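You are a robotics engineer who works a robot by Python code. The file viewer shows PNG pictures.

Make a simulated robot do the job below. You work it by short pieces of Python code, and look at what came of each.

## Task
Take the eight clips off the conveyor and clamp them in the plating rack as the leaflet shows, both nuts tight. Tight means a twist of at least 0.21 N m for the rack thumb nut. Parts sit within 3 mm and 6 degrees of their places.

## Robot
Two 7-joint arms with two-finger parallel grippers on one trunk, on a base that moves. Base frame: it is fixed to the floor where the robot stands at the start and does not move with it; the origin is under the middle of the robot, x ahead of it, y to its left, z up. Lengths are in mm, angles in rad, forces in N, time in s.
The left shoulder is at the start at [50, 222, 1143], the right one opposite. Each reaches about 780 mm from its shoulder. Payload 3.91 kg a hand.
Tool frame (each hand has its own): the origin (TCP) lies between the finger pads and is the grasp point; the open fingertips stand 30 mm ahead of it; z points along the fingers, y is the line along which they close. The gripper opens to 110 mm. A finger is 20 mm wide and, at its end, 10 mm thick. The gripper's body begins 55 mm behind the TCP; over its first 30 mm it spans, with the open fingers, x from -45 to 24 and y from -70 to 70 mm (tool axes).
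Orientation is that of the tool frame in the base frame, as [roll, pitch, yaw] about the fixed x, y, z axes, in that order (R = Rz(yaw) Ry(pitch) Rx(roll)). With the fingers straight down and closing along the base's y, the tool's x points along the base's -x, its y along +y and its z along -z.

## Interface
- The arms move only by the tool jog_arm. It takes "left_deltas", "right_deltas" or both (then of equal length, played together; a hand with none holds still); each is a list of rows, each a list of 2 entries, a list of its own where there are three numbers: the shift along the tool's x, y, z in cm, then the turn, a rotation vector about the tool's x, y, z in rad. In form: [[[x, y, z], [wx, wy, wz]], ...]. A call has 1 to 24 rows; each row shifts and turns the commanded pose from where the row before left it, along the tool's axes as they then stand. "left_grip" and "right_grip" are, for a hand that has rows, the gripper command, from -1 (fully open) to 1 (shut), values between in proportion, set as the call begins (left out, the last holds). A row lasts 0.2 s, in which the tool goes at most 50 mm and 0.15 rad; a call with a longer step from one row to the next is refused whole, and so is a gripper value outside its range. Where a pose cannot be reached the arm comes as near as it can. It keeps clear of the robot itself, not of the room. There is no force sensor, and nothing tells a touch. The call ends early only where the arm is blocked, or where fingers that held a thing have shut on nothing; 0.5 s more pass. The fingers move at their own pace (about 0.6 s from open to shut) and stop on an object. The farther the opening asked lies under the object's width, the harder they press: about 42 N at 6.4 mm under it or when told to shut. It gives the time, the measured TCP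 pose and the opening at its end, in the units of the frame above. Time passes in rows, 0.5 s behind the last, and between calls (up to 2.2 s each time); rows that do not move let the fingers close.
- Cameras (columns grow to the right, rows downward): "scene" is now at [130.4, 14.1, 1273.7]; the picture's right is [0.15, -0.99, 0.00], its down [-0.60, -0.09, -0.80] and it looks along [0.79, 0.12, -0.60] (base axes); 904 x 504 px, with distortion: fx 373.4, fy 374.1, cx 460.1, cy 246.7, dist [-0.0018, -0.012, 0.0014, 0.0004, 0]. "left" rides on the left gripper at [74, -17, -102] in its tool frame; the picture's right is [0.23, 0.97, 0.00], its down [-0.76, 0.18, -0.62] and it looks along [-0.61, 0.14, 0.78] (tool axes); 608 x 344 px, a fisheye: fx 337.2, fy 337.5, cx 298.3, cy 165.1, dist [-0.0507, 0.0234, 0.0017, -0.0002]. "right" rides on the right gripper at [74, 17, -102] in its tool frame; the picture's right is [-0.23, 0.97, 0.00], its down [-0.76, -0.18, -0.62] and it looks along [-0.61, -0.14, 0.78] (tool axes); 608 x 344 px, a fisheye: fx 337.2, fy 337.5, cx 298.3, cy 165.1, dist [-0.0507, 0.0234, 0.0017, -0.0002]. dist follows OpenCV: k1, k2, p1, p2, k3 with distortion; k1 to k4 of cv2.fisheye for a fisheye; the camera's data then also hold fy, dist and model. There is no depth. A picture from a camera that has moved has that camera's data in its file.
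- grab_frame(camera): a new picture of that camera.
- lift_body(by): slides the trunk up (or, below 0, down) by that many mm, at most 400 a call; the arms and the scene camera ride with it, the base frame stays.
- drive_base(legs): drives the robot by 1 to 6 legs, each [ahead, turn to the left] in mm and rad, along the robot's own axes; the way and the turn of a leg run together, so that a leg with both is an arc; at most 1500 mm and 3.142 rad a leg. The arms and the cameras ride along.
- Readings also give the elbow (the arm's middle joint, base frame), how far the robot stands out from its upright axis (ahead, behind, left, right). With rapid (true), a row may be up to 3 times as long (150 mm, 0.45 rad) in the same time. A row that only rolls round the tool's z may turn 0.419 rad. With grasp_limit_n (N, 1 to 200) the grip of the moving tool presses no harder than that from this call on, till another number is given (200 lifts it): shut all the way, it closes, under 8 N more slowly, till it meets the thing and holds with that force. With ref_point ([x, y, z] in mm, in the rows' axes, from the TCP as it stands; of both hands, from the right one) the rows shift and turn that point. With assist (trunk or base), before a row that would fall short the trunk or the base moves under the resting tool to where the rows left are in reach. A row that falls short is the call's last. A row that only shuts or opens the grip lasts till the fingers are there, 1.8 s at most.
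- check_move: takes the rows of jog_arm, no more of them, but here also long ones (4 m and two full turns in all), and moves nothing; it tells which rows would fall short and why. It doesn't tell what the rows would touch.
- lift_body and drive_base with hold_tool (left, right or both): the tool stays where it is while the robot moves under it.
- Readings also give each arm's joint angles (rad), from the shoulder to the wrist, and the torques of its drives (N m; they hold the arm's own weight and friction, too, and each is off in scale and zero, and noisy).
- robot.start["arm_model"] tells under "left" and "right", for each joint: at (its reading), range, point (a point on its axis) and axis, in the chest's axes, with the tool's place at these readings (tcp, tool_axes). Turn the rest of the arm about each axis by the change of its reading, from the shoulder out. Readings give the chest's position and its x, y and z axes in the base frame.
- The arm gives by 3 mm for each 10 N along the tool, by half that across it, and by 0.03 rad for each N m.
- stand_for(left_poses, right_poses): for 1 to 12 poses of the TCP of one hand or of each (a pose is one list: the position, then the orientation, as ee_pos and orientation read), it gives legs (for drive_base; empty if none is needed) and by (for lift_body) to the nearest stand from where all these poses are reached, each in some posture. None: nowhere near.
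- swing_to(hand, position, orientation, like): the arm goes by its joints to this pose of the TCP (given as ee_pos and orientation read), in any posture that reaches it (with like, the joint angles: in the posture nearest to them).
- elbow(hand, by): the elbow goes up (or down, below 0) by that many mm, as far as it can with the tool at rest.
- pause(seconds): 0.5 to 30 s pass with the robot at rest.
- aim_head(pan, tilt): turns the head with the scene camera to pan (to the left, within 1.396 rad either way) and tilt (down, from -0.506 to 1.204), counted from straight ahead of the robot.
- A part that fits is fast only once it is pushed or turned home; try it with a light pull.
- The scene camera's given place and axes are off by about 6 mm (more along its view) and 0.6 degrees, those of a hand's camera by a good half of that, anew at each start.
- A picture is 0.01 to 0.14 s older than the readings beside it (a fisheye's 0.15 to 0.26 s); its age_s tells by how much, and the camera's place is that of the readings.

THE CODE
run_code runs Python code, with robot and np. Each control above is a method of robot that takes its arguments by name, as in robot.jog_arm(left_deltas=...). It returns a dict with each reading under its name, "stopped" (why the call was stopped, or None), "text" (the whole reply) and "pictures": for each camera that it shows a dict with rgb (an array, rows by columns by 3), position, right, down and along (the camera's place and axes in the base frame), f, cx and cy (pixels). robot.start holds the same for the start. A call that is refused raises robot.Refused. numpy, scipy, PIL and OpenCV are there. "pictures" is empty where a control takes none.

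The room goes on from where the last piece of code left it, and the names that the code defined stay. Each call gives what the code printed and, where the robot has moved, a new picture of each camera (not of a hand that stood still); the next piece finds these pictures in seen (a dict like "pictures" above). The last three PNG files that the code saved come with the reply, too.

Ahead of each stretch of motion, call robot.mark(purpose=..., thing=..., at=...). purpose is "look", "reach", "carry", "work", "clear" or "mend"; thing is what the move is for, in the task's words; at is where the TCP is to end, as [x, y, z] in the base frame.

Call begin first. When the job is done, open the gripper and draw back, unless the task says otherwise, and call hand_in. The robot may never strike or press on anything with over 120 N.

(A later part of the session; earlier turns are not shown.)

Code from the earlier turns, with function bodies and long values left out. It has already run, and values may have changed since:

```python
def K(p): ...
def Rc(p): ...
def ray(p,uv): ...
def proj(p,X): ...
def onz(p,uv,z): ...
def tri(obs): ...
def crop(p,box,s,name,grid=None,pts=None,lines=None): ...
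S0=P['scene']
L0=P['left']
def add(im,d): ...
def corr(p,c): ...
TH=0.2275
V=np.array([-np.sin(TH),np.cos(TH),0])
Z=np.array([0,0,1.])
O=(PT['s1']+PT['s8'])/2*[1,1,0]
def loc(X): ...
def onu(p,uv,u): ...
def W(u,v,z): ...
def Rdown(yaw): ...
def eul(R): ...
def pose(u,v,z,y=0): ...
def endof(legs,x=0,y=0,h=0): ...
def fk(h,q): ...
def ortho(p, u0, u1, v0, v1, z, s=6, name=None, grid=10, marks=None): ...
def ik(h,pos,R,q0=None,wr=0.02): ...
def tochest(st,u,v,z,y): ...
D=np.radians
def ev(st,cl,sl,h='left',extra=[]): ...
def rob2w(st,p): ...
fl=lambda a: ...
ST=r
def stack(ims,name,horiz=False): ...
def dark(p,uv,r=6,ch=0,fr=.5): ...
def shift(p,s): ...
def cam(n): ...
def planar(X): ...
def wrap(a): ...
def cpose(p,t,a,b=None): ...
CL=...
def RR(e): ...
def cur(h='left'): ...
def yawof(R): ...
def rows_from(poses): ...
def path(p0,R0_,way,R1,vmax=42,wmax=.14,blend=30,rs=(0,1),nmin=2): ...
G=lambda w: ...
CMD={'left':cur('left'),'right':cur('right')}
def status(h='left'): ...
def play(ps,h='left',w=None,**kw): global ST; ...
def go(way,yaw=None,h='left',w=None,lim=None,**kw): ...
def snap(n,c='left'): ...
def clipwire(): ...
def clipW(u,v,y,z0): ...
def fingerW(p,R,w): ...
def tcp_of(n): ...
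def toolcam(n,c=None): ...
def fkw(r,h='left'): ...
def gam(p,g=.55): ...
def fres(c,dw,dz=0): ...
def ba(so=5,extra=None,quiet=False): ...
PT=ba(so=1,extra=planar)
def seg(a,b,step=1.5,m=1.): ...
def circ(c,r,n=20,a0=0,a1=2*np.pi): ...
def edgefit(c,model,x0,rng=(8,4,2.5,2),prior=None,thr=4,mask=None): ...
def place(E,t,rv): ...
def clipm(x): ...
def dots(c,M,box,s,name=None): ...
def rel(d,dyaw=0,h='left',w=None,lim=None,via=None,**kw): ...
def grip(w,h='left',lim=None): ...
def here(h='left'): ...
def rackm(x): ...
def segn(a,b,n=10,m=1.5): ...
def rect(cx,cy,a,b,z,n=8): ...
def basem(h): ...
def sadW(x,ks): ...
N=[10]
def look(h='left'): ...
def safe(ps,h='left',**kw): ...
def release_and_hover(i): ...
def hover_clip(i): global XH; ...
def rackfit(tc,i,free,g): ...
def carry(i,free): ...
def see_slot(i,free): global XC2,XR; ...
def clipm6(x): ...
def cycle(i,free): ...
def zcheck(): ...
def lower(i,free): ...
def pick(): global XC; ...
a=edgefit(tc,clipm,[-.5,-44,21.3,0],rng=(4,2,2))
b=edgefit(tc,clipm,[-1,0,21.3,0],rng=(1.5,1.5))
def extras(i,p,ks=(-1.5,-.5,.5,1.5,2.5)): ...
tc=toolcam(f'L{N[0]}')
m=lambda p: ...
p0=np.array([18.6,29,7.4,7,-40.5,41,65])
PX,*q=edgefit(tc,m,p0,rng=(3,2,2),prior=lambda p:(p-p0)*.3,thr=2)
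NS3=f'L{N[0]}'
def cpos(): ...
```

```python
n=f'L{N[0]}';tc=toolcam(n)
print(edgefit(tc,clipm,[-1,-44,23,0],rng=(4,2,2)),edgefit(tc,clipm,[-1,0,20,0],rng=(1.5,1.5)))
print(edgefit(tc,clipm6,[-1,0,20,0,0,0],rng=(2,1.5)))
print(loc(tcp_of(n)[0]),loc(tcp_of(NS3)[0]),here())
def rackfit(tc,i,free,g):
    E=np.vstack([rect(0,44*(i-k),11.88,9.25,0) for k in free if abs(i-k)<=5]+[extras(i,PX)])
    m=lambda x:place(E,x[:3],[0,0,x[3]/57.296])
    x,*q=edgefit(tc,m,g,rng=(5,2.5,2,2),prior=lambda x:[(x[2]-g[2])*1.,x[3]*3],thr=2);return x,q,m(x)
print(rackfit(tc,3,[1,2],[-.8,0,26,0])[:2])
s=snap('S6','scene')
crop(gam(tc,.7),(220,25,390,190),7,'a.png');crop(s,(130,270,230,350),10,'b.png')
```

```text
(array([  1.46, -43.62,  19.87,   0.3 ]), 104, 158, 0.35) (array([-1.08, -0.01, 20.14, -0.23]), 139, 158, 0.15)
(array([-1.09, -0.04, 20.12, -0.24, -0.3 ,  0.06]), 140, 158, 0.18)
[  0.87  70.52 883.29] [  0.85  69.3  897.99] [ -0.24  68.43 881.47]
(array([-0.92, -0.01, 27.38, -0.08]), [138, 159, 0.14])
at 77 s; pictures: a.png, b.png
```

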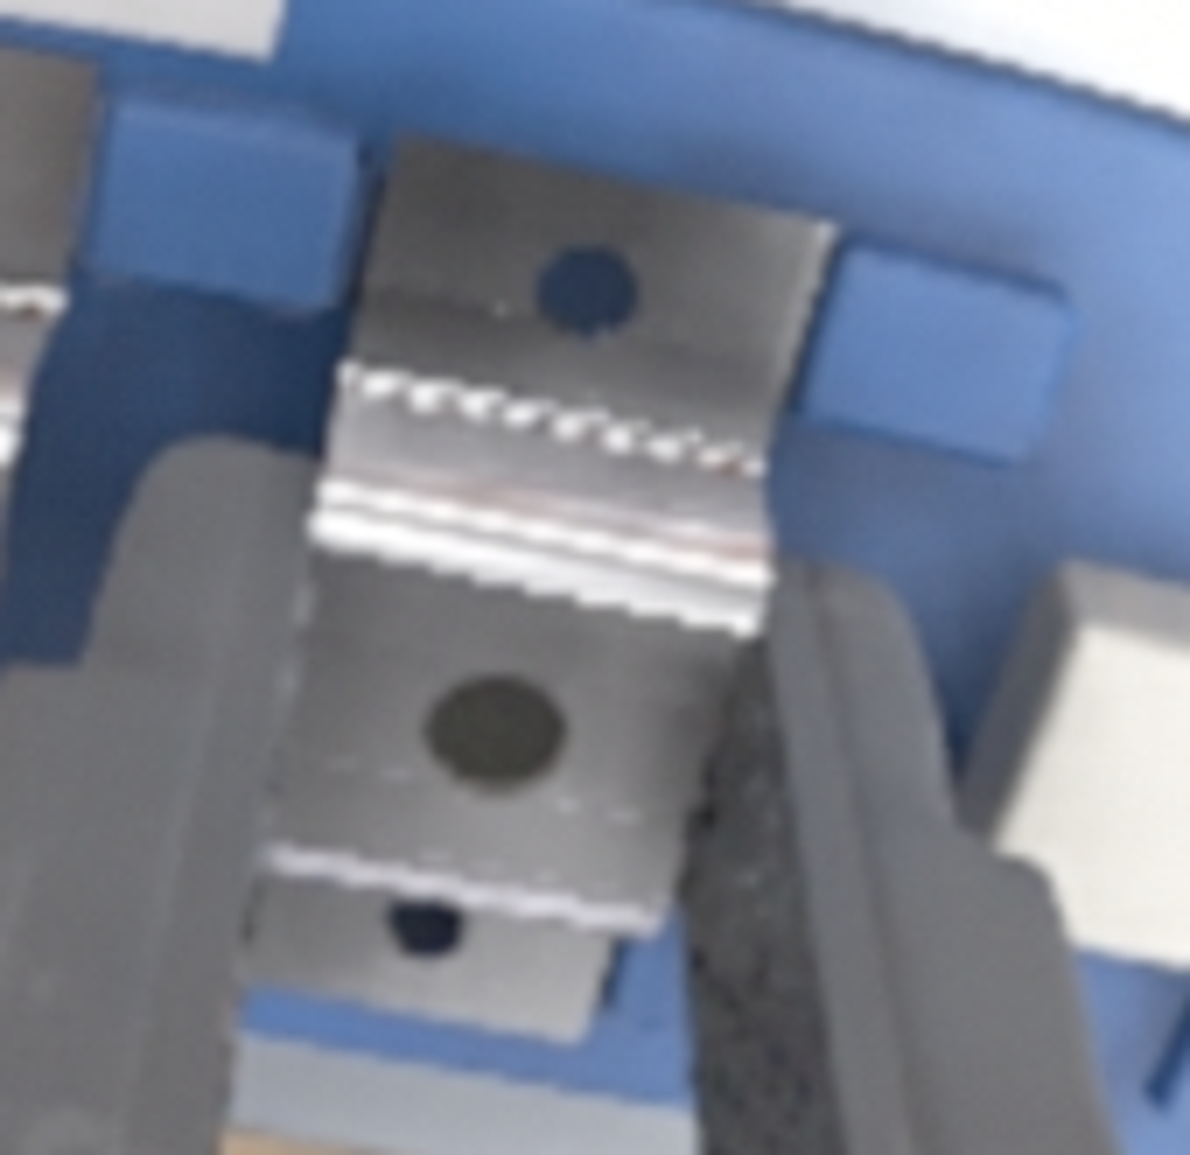

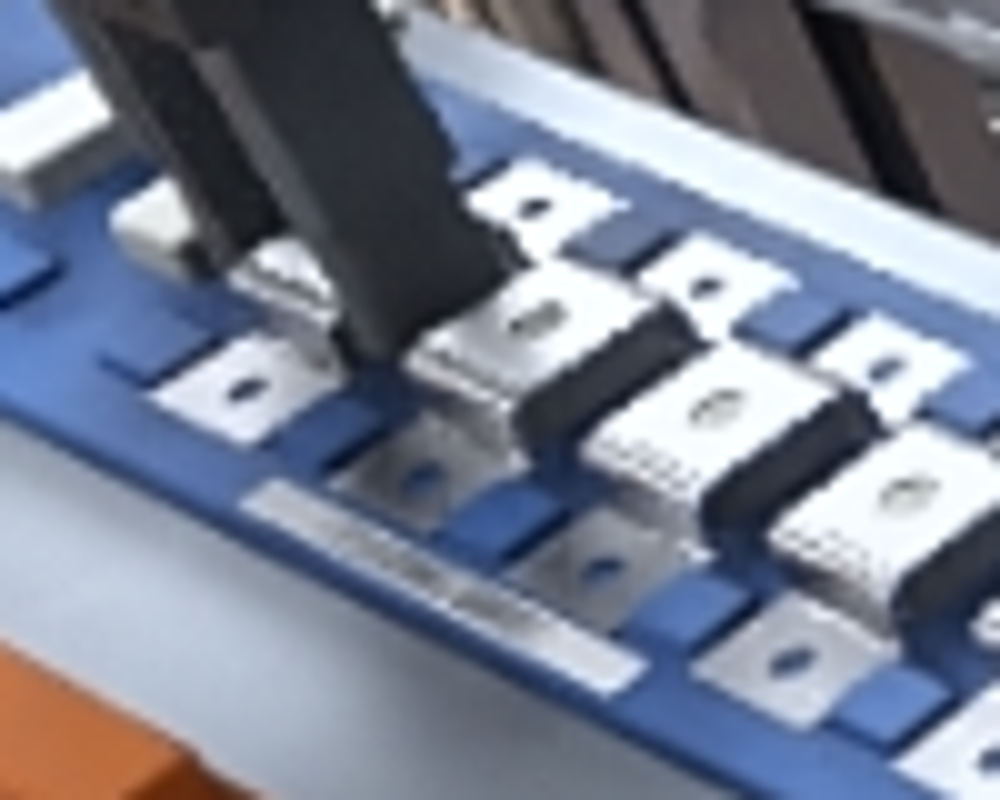

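```python
def seatcheck(i,free,z=24.5):
    n,tc=look();xc,*q=edgefit(tc,clipm,XC2,rng=(1.5,1.5),prior=lambda x:[(x[2]-19.8)*1]);print('held',xc,q)
    xr,q2,M=rackfit(tc,i,free,[xc[0],0,z,0]);print('slot',xr,q2,'diff',xr-xc)
    dots(tc,np.vstack([clipm(xc),M]),(100,10,500,210),3,'b.png');return xr-xc
rel((0,0,3),vmax=9,nmin=1)
seatcheck(3,[1,2])
```

```text
left t 77.7 loc [  0.83  69.76 883.3 ] yaw -0.11 tilt [0.   0.09] w 24.9 err [1.07 1.33 4.83] stopped None
   q [1.812, 1.944, -1.925, 1.119, 1.548, -1.415, -0.532] tq [-0.56, -4.58, 1.71, 0.63, 0.39, 0.22, -0.1] chest [371.4, -526.4, 1144.7]
held [-0.62 -0.04 19.5  -0.29] [123, 158, 0.29]
slot [-0.94 -0.27 24.08 -0.19] [143, 159, 0.14] diff [-0.32 -0.23  4.57  0.11]
at 78 s; pictures: scene, b.png
```

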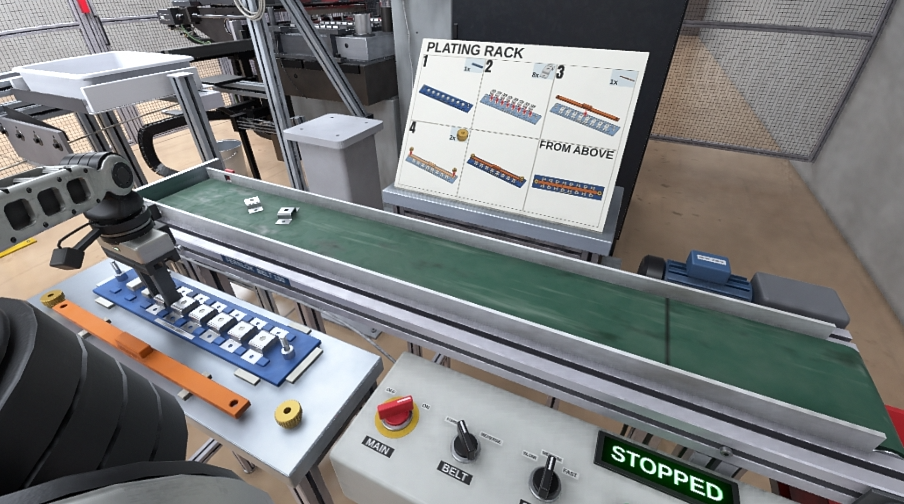

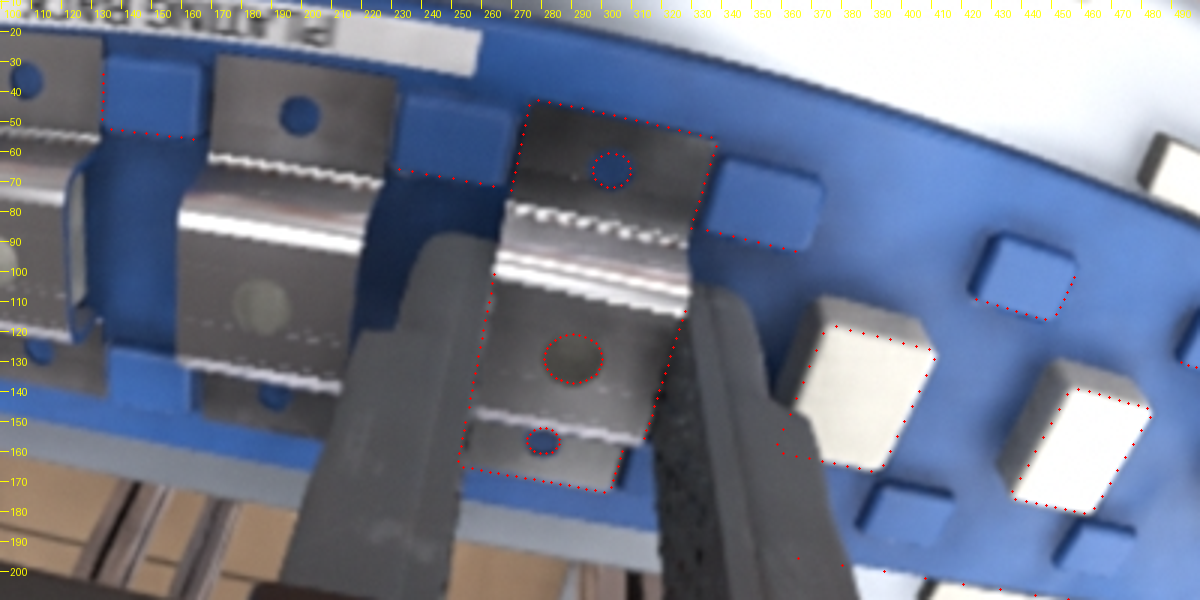

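```python
a=here();t=loc(rob2w((-338,-587,-.279),(400,480,1010)))
robot.mark(purpose='clear',thing='clip',at=fl(W(*t)))
grip(34)
safe(path(*CMD['left'],[W(a[0],a[1],1000),W(*t)],Rdown(TH+D(28)),blend=60,rs=(.12,1),vmax=46))
x,y,h=cpos();dth=-np.pi/2-(h-TH)
legs=[[float(170*dth),float(dth)],[-365.,0.],[0.,1.07]]
print(endof(legs,x,y,h))
robot.mark(purpose='reach',thing='last two clips',at=fl(rob2w((-461,-60,-.5),(400,480,1010))))
ST=robot.drive_base(legs=legs);print(ST['stopped'],loc([*cpos()[:2],0]),cpos()[2]-TH)
NS=2
n,tc=look();p,R=tcp_of(n);CMD['left']=((p+cur()[0])/2-W(.8,.8,-.8)+O,R);CMD['right']=cur('right');status()
s=snap('S7','scene')
```

```text
left t 78.3 loc [  1.31  70.06 877.2 ] yaw -0.11 tilt [0.   0.09] w 34.1 err [ 1.55  1.63 -1.27] stopped None
   q [1.813, 1.944, -1.939, 1.119, 1.553, -1.403, -0.532] tq [-0.31, -4.11, 3.61, 0.76, 0.05, 0.02, -0.05] chest [371.7, -525.5, 1144.2]
left t 81.6 loc [ 178.8  -234.93 1008.6 ] yaw 27.74 tilt [0.03 0.06] w 34.1 err [ 0.08  0.79 -1.4 ] stopped None
   q [1.67, 1.41, -1.503, 1.592, 1.588, -1.735, 0.948] tq [11.16, -0.97, 4.77, 0.67, 0.02, 0.15, -0.14] chest [371.1, -525.9, 1144.0]
(array([-462.24,  -58.98]), np.float64(-0.5007963267948965))
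None [-467.15  -48.74    0.  ] -0.49954956868210576
left t 89.8 loc [ 113.15  181.61 1010.3 ] yaw 15.59 tilt [0.21 0.09] w 34.1 err [ 0.26  0.22 -0.58] stopped None
   q [1.669, 1.412, -1.497, 1.592, 1.587, -1.738, 0.953] tq [10.88, -1.75, 4.67, 0.03, -0.02, 0.02, -0.04] chest [124.8, -30.0, 1143.1]
at 90 s; pictures: scene, right, left
```

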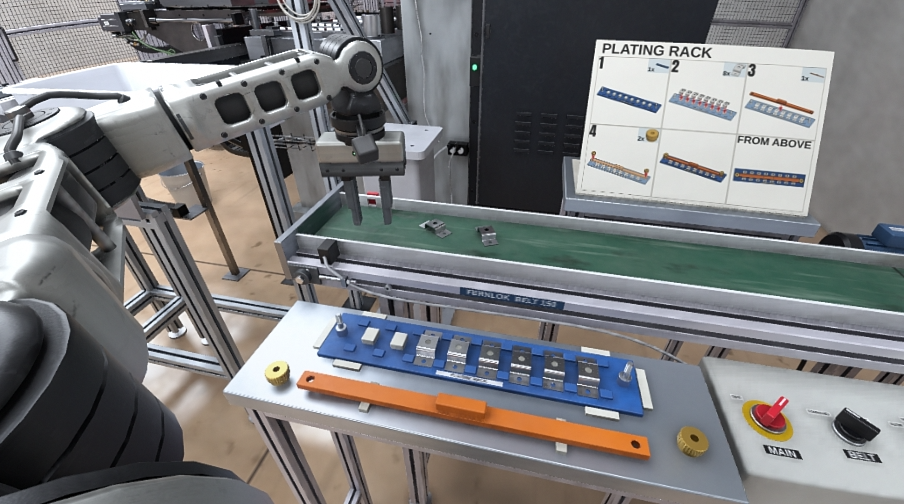

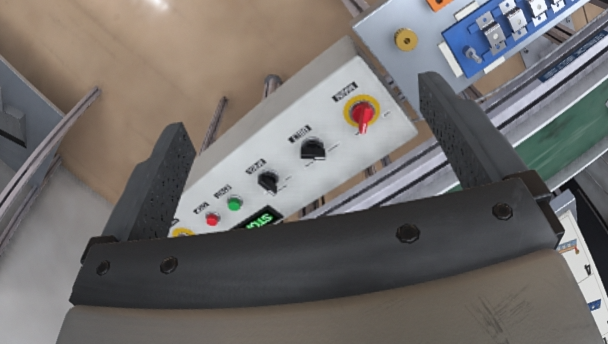

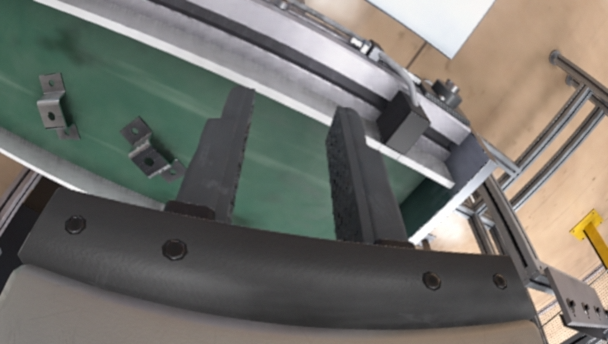

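```python
c=cam(n)
for i,(t,a) in {2:((52,114),(52,83)),1:((149,161),(135,131))}.items():
    t=dark(c,t,7);a=dark(c,a,5);print(i,np.array(cpose(c,t,a))*[1,1,57.3],np.array(CL[i])*[1,1,57.3])
_path=path
def path(*a,hold=1,**k):
    ps=_path(*a,**k);return ps+[ps[-1]]*hold
c2=np.array(CL[2])+[.3,.8,0]
robot.mark(purpose='reach',thing='clip',at=fl(W(c2[0],c2[1],936)))
safe(path(*CMD['left'],[W(c2[0],c2[1],985),W(c2[0],c2[1],966)],Rdown(TH+c2[2]),vmax=46))
n,tc=look();g=onz(tc,[dark(tc,proj(tc,[0,0,50])[0],16)],50)[0]
XH,*q=edgefit(tc,clipm,[*g,0],rng=(6,3,2,2),prior=lambda x:[(x[2]-49.8)*2]);print('clip',XH,q)
dots(tc,clipm(XH),(200,5,400,155),4,'a.png');zcheck()
crop(s,(300,300,660,430),4.4,'b.png')
```

```text
2 [233.59  22.67  26.99] [232.5   20.64  27.24]
1 [235.57 118.97  62.12] [233.9  117.18  57.98]
left t 91.6 loc [233.5   25.75 965.3 ] yaw 27.34 tilt [-0.32 -0.13] w 34.1 err [ 0.7   4.31 -0.7 ] stopped None
   q [1.571, 0.684, -1.508, 0.731, 1.531, -1.614, 1.023] tq [21.51, 0.26, 3.11, 1.36, -0.06, 0.16, -0.01] chest [124.5, -30.4, 1143.6]
clip [ 1.2  -1.65 51.97  1.16] [144, 158, 0.14]
free z [ 1.18 -1.65 52.06  1.14] reading 965.8230641137762
at 92 s; pictures: scene, left, a.png, b.png
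```

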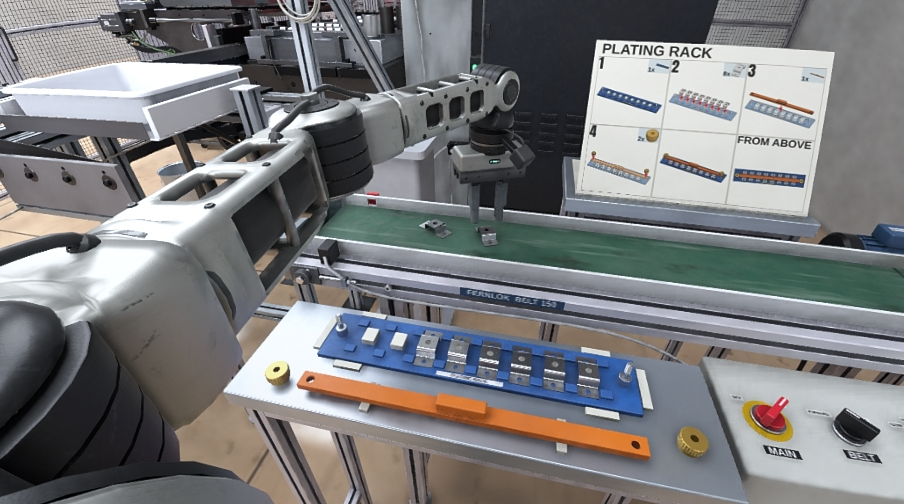

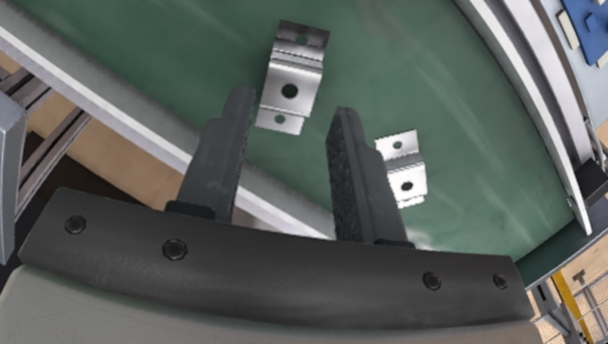

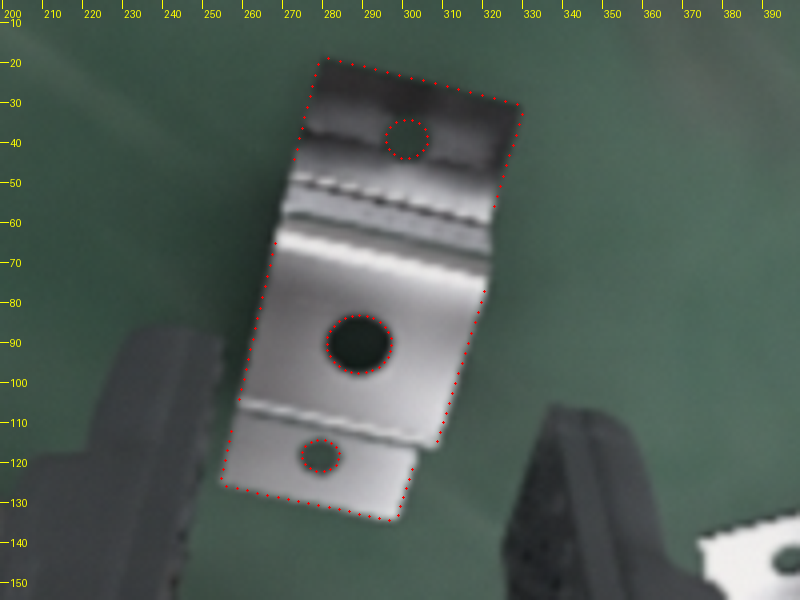

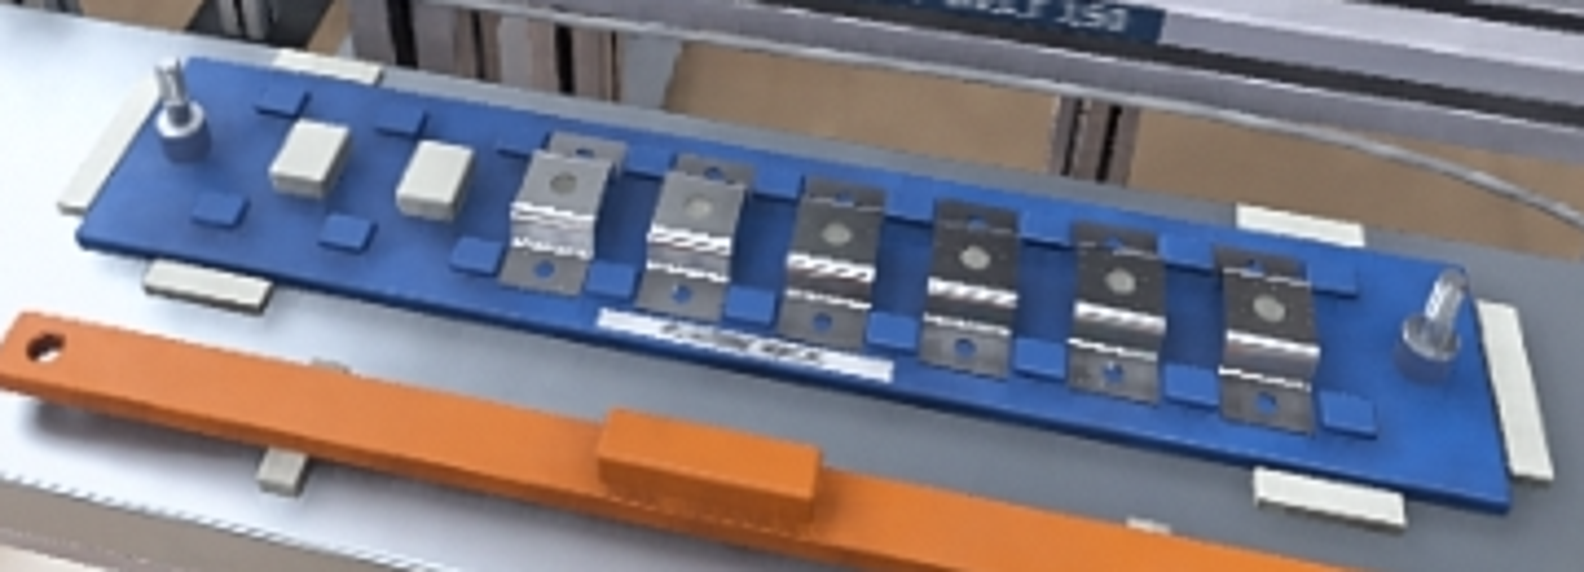

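```python
print(loc(tcp_of(n)[0]),here())
x1=edgefit(tc,clipm,[*onz(tc,[(407.5,186)],52)[0],-35],rng=(4,2,2),prior=lambda x:[(x[2]-52)*5]);print(x1)
p,R=CMD['left'];CMD['left']=(p+2*V+.5*Z,R);p,R=CMD['left']
c1=loc(p+R@x1[0][:3]);print(c1,np.degrees(yawof(R))-x1[0][3])
pick();carry(2,[1])
```

```text
[234.45  24.94 966.35] [232.8   21.44 966.  ]
(array([-44.43,  83.61,  51.95, -31.69]), 117, 158, 0.14)
[234.04 118.12 914.55] 58.91960960051619
left t 92.6 loc [232.49  21.37 931.7 ] yaw 26.36 tilt [-0.22 -0.21] w 34.1 err [ 0.44  0.17 -3.3 ] stopped None
   q [1.506, 0.679, -1.501, 0.738, 1.52, -1.555, 1.016] tq [21.7, 1.48, 3.21, 1.11, 0.02, 0.1, -0.04] chest [124.5, -30.6, 1143.6]
left t 93.4 loc [232.41  21.49 931.8 ] yaw 26.36 tilt [-0.22 -0.21] w 25.1 err [ 0.36  0.29 -3.2 ] stopped None
   q [1.506, 0.681, -1.501, 0.74, 1.52, -1.555, 1.018] tq [21.41, 0.83, 3.06, 0.61, 0.0, 0.11, -0.13] chest [124.5, -30.5, 1143.5]
held [-1.2  -0.16 17.26 -0.88] [122, 158, 0.27]
left t 96.0 loc [  0.7  112.18 895.3 ] yaw 0.01 tilt [-0.    0.15] w 25.0 err [ 1.   -0.42 -2.7 ] stopped None
   q [1.353, 1.489, -1.55, 2.112, 1.452, -1.412, 1.133] tq [8.69, 3.42, 4.2, 1.53, -0.03, 0.17, -0.05] chest [123.6, -29.4, 1144.2]
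held [-2.11 -0.03 18.31 -0.67] [122, 158, 0.29]
slot [-0.89  1.25 38.14 -0.01] [97, 113, 0.15]
at 96 s; pictures: scene, left, a.png
```

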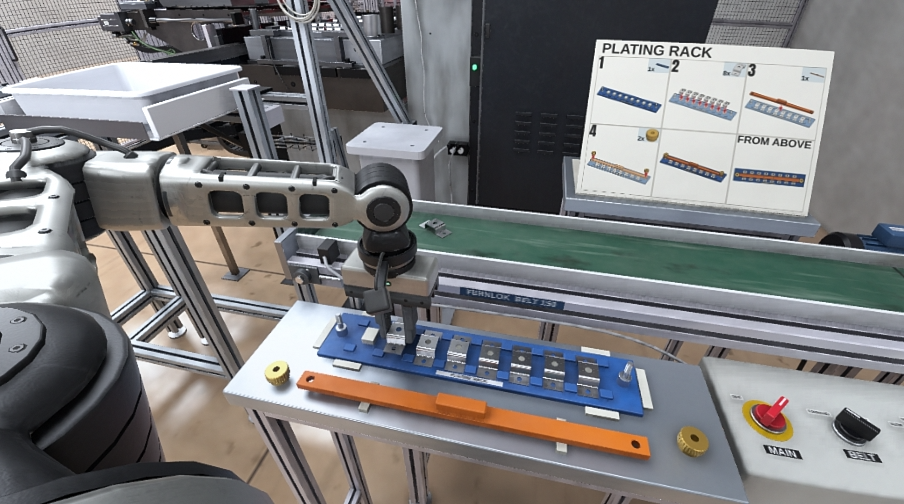

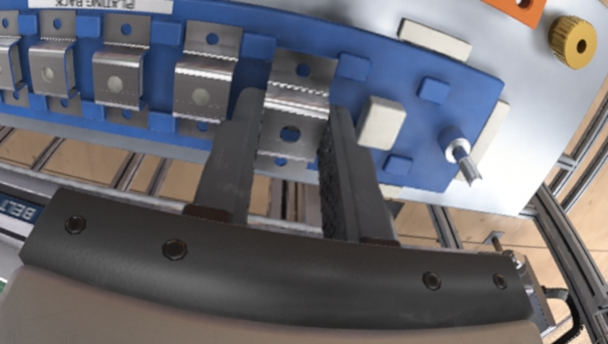

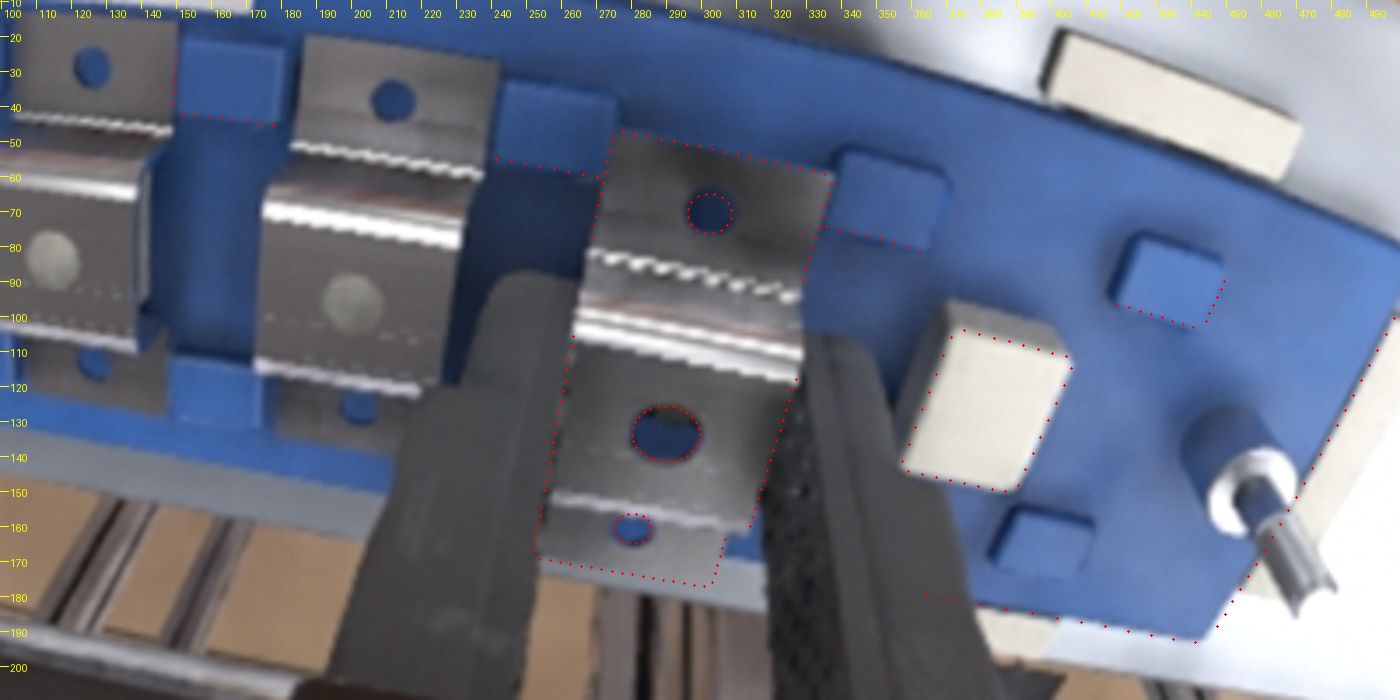

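```python
p,R=CMD['left'];CMD['left']=(p-1.2*V-1.9*Z,R)
CL[1]=(234.0,117.0,D(58.9));COFF=np.zeros(3)
rel((1.0,1.1,15.8),.6,via=(1.0,1.1,6),vmax=9,blend=3)
e=seatcheck(2,[1],22.3)
if abs(e[0])<1.6 and abs(e[1])<1.2 and e[2]<5.3: release_and_hover(1);zcheck()
```

```text
left t 96.8 loc [ -0.43 112.65 881.2 ] yaw -0.45 tilt [ 0.06 -0.03] w 25.0 err [0.88 0.15 0.9 ] stopped None
   q [1.319, 1.484, -1.569, 2.105, 1.422, -1.368, 1.127] tq [8.08, 3.02, 4.05, 1.17, -0.01, 0.16, -0.06] chest [123.6, -29.4, 1144.2]
held [-1.62 -0.1  17.71 -0.72] [142, 158, 0.26]
slot [-2.18  0.61 23.14 -0.48] [93, 113, 0.19] diff [-0.56  0.71  5.42  0.24]
at 97 s; pictures: scene, left, b.png
```

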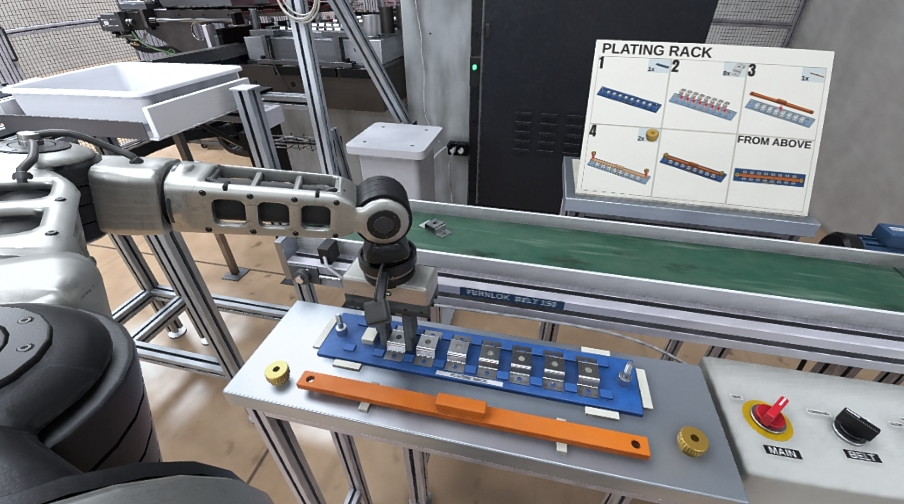

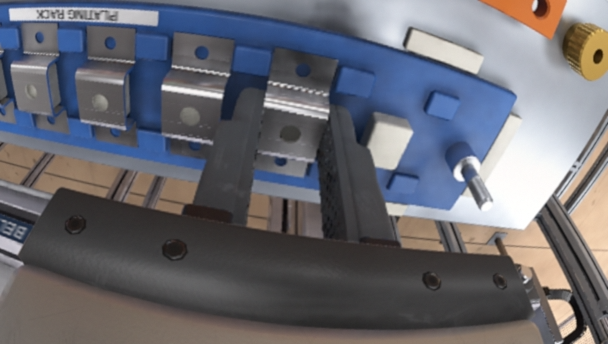

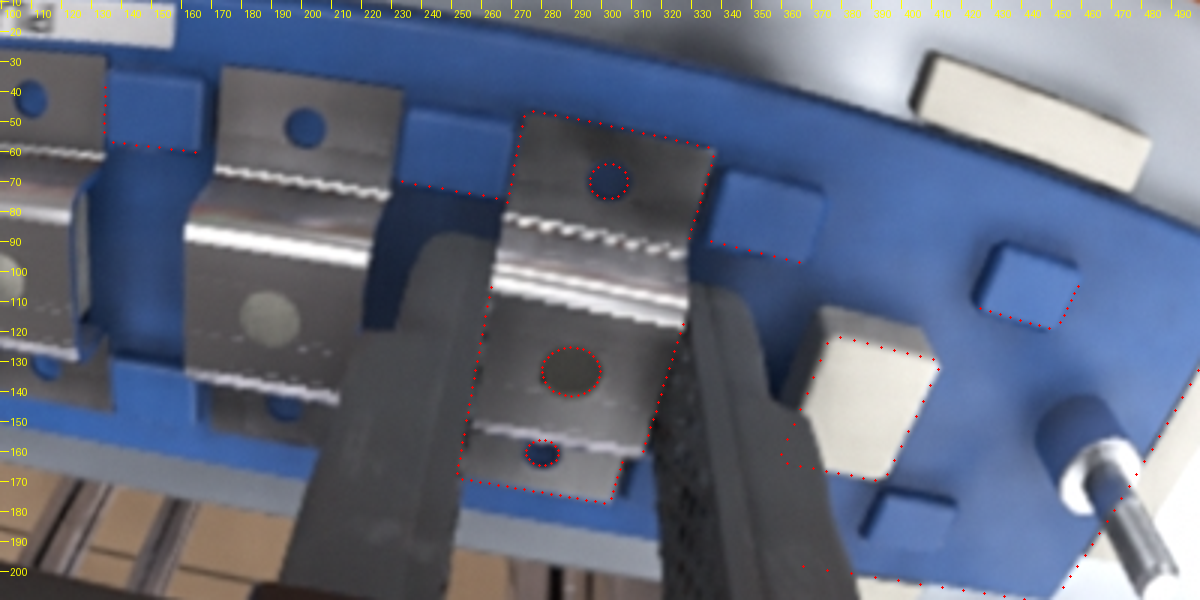

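```python
e=seatcheck(2,[1],22.3)
release_and_hover(1);zcheck()
```

```text
held [-1.64 -0.1  17.79 -0.71] [141, 158, 0.24]
slot [-2.2   0.64 23.14 -0.49] [91, 113, 0.23] diff [-0.56  0.74  5.36  0.22]
left t 97.4 loc [ -0.52 112.67 881.2 ] yaw -0.45 tilt [ 0.06 -0.03] w 34.1 err [0.78 0.17 0.9 ] stopped None
   q [1.319, 1.484, -1.569, 2.105, 1.424, -1.368, 1.127] tq [9.12, 3.03, 4.24, 1.36, 0.04, 0.06, -0.1] chest [123.6, -29.4, 1144.2]
left t 100.2 loc [234.71 118.77 965.8 ] yaw 58.85 tilt [-0.2   0.19] w 34.1 err [ 0.71  1.77 -0.2 ] stopped None
   q [1.559, 0.895, -1.482, 0.824, 1.51, -1.625, 1.452] tq [18.52, 0.89, 3.35, 1.3, -0.04, 0.19, -0.11] chest [123.5, -29.4, 1144.0]
clip [-0.68 -0.44 49.8   0.07] [152, 158, 0.21]
free z [-0.98 -0.38 50.5   0.01] reading 965.9568707106828
at 100 s; pictures: scene, left, b.png, a.png
```

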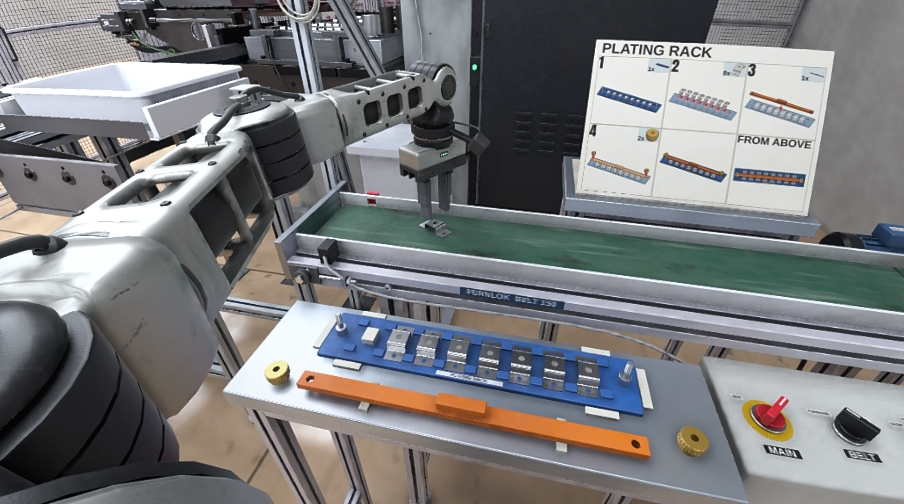

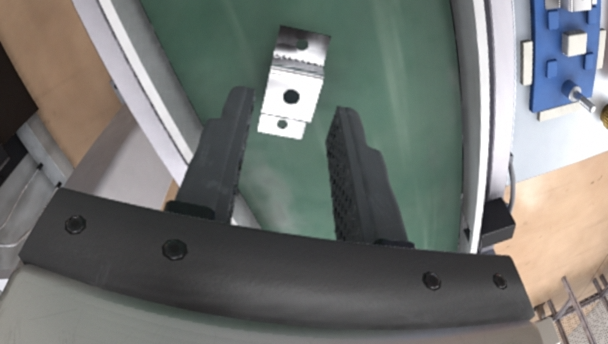

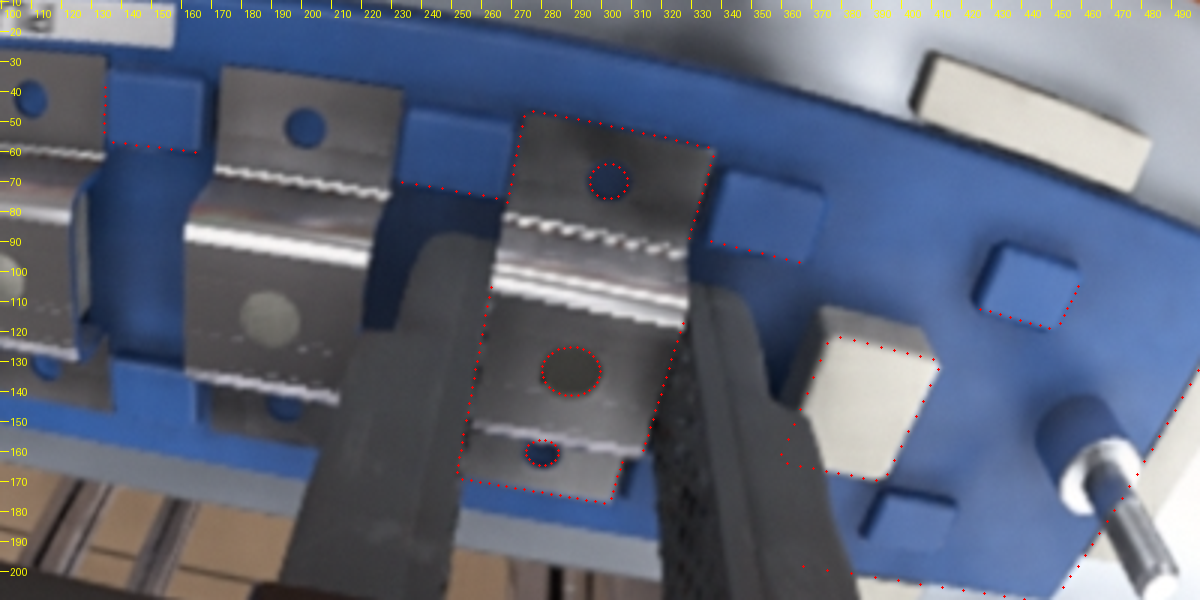

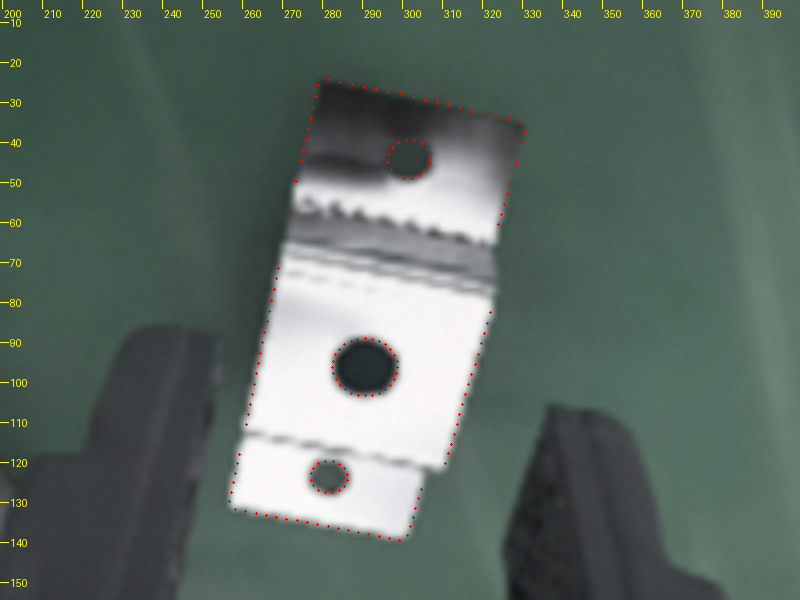

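```python
XH[0]-=1.2;XH[2]-=1.0
pick();carry(1,[])
tc=toolcam(f'L{N[0]}')
print(edgefit(tc,clipm,XC2,rng=(1.5,1.5)))
for k in(1,2):print(edgefit(tc,clipm,[XR[0],XR[1]-44*k,XR[2]-4,0],rng=(3,2,1.5),prior=lambda x:[(x[2]-XR[2]+4)*10]))
```

```text
left t 101.5 loc [235.07 120.33 936.8 ] yaw 58.62 tilt [-0.1   0.13] w 34.1 err [-0.02  2.38 -0.2 ] stopped None
   q [1.539, 0.895, -1.56, 0.819, 1.566, -1.548, 1.449] tq [19.68, 1.19, 3.35, 0.53, 0.0, 0.07, -0.05] chest [123.9, -29.4, 1140.3]
left t 102.4 loc [234.83 117.93 937.7 ] yaw 58.62 tilt [-0.15  0.16] w 25.0 err [-0.27 -0.03  0.7 ] stopped None
   q [1.538, 0.892, -1.56, 0.813, 1.564, -1.548, 1.447] tq [19.39, 1.21, 3.37, 0.68, 0.03, 0.09, -0.06] chest [123.9, -29.3, 1140.4]
held [ 0.21 -0.19 21.66 -0.02] [125, 158, 0.26]
left t 104.9 loc [  1.49 156.86 898.9 ] yaw 0.06 tilt [-0.11 -0.15] w 25.0 err [0.38 0.26 0.9 ] stopped None
   q [1.381, 1.623, -1.578, 2.103, 1.482, -1.396, 0.988] tq [7.09, 2.4, 4.24, 1.34, -0.01, 0.13, -0.04] chest [123.8, -29.3, 1140.3]
held [-0.81 -0.02 23.36 -0.17] [129, 158, 0.23]
slot [ 0.72  1.54 40.01 -0.12] [55, 67, 0.14]
(array([-0.81, -0.03, 23.36, -0.17]), 141, 158, 0.22)
(array([  0.26, -43.3 ,  37.43,  -0.35]), 137, 158, 0.19)
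(array([  0.49, -86.17,  36.05,  -0.16]), 145, 158, 0.26)
at 105 s; pictures: scene, left, a.png
```

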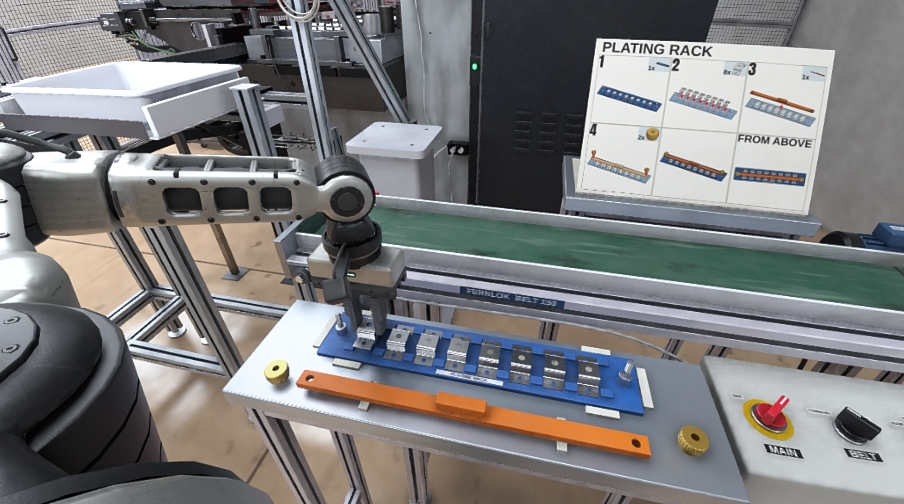

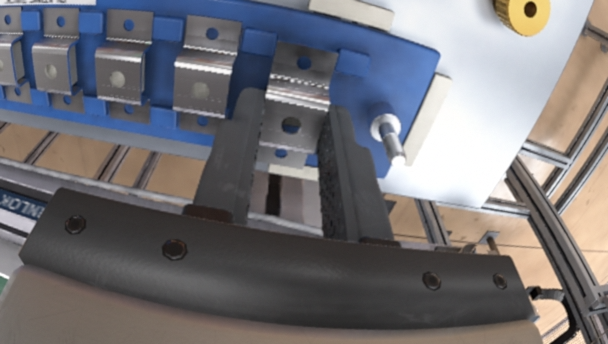

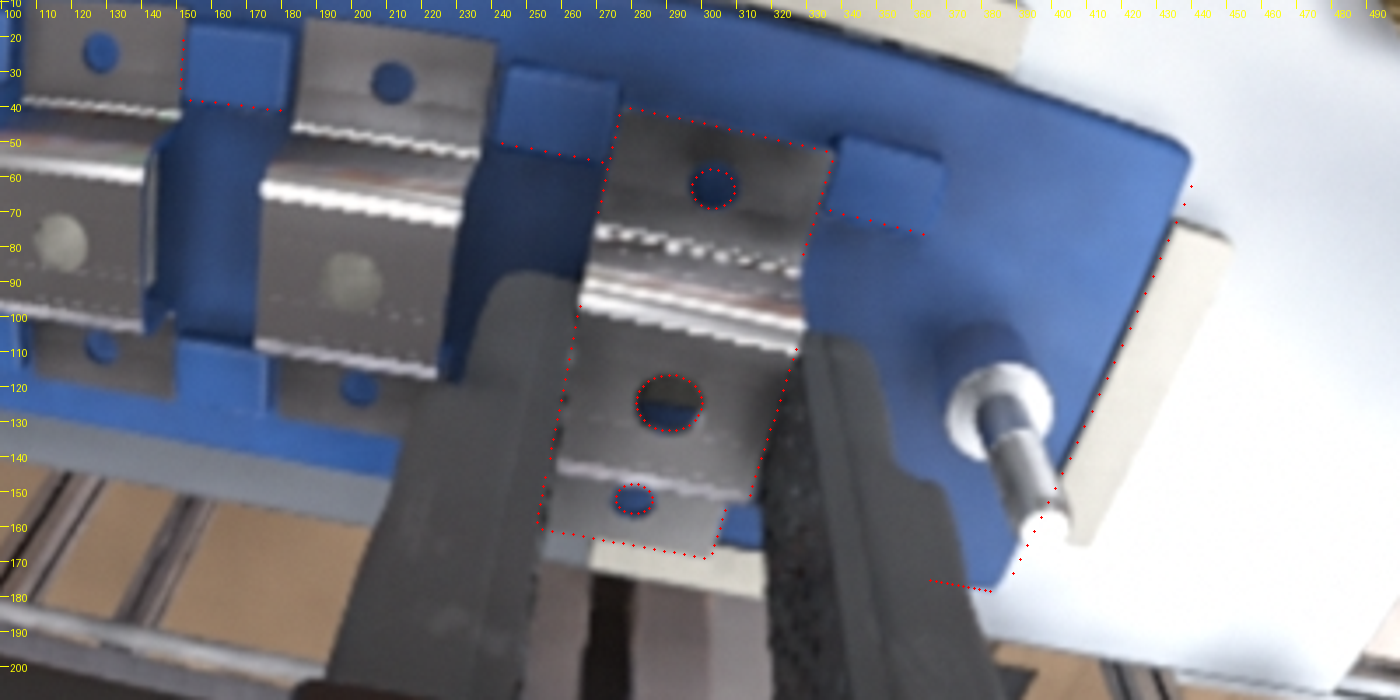

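```python
rel((.8,1.1,14.2),0,via=(.8,1.1,4),vmax=8,blend=2)
e=seatcheck(1,[],27)
s=snap('S8','scene')
ortho(cam('S7'),-115,-45,-290,290,858.4,2.8,'a.png',20)
for nme in ('S7','S8'):
    c=cam(nme)
    print([loc(onz(c,[dark(c,dark(c,proj(c,PT[k])[0],7),7)],858.6))[0] for k in('hL','hR','nutL','nutR')])
stack([crop(cam('S7'),(425,385,500,430),10,None,5),crop(S0,(405,310,470,342),10,None,5),crop(L0,(175,85,240,118),10,None,5)],'c.png')
```

```text
left t 105.7 loc [  0.74 157.13 885.8 ] yaw 0.06 tilt [-0.11 -0.26] w 25.0 err [ 0.42 -0.57  2.  ] stopped None
   q [1.354, 1.62, -1.599, 2.094, 1.459, -1.353, 0.986] tq [6.03, 3.0, 3.89, 0.63, -0.18, -0.14, 0.01] chest [123.8, -29.5, 1140.4]
held [-0.49 -0.06 22.83 -0.08] [143, 158, 0.19]
slot [-0.62  0.19 28.09  0.06] [51, 67, 0.13] diff [-0.13  0.25  5.26  0.14]
[array([-85.27, 203.23, 858.6 ]), array([ -86.84, -196.98,  858.6 ]), array([-81.53, 254.66, 858.6 ]), array([ -65.61, -264.5 ,  858.6 ])]
[array([-85.59, 203.46, 858.6 ]), array([ -86.78, -196.61,  858.6 ]), array([-81.9 , 254.78, 858.6 ]), array([ -65.51, -264.28,  858.6 ])]
at 106 s; pictures: scene, left, b.png, a.png, c.png
```

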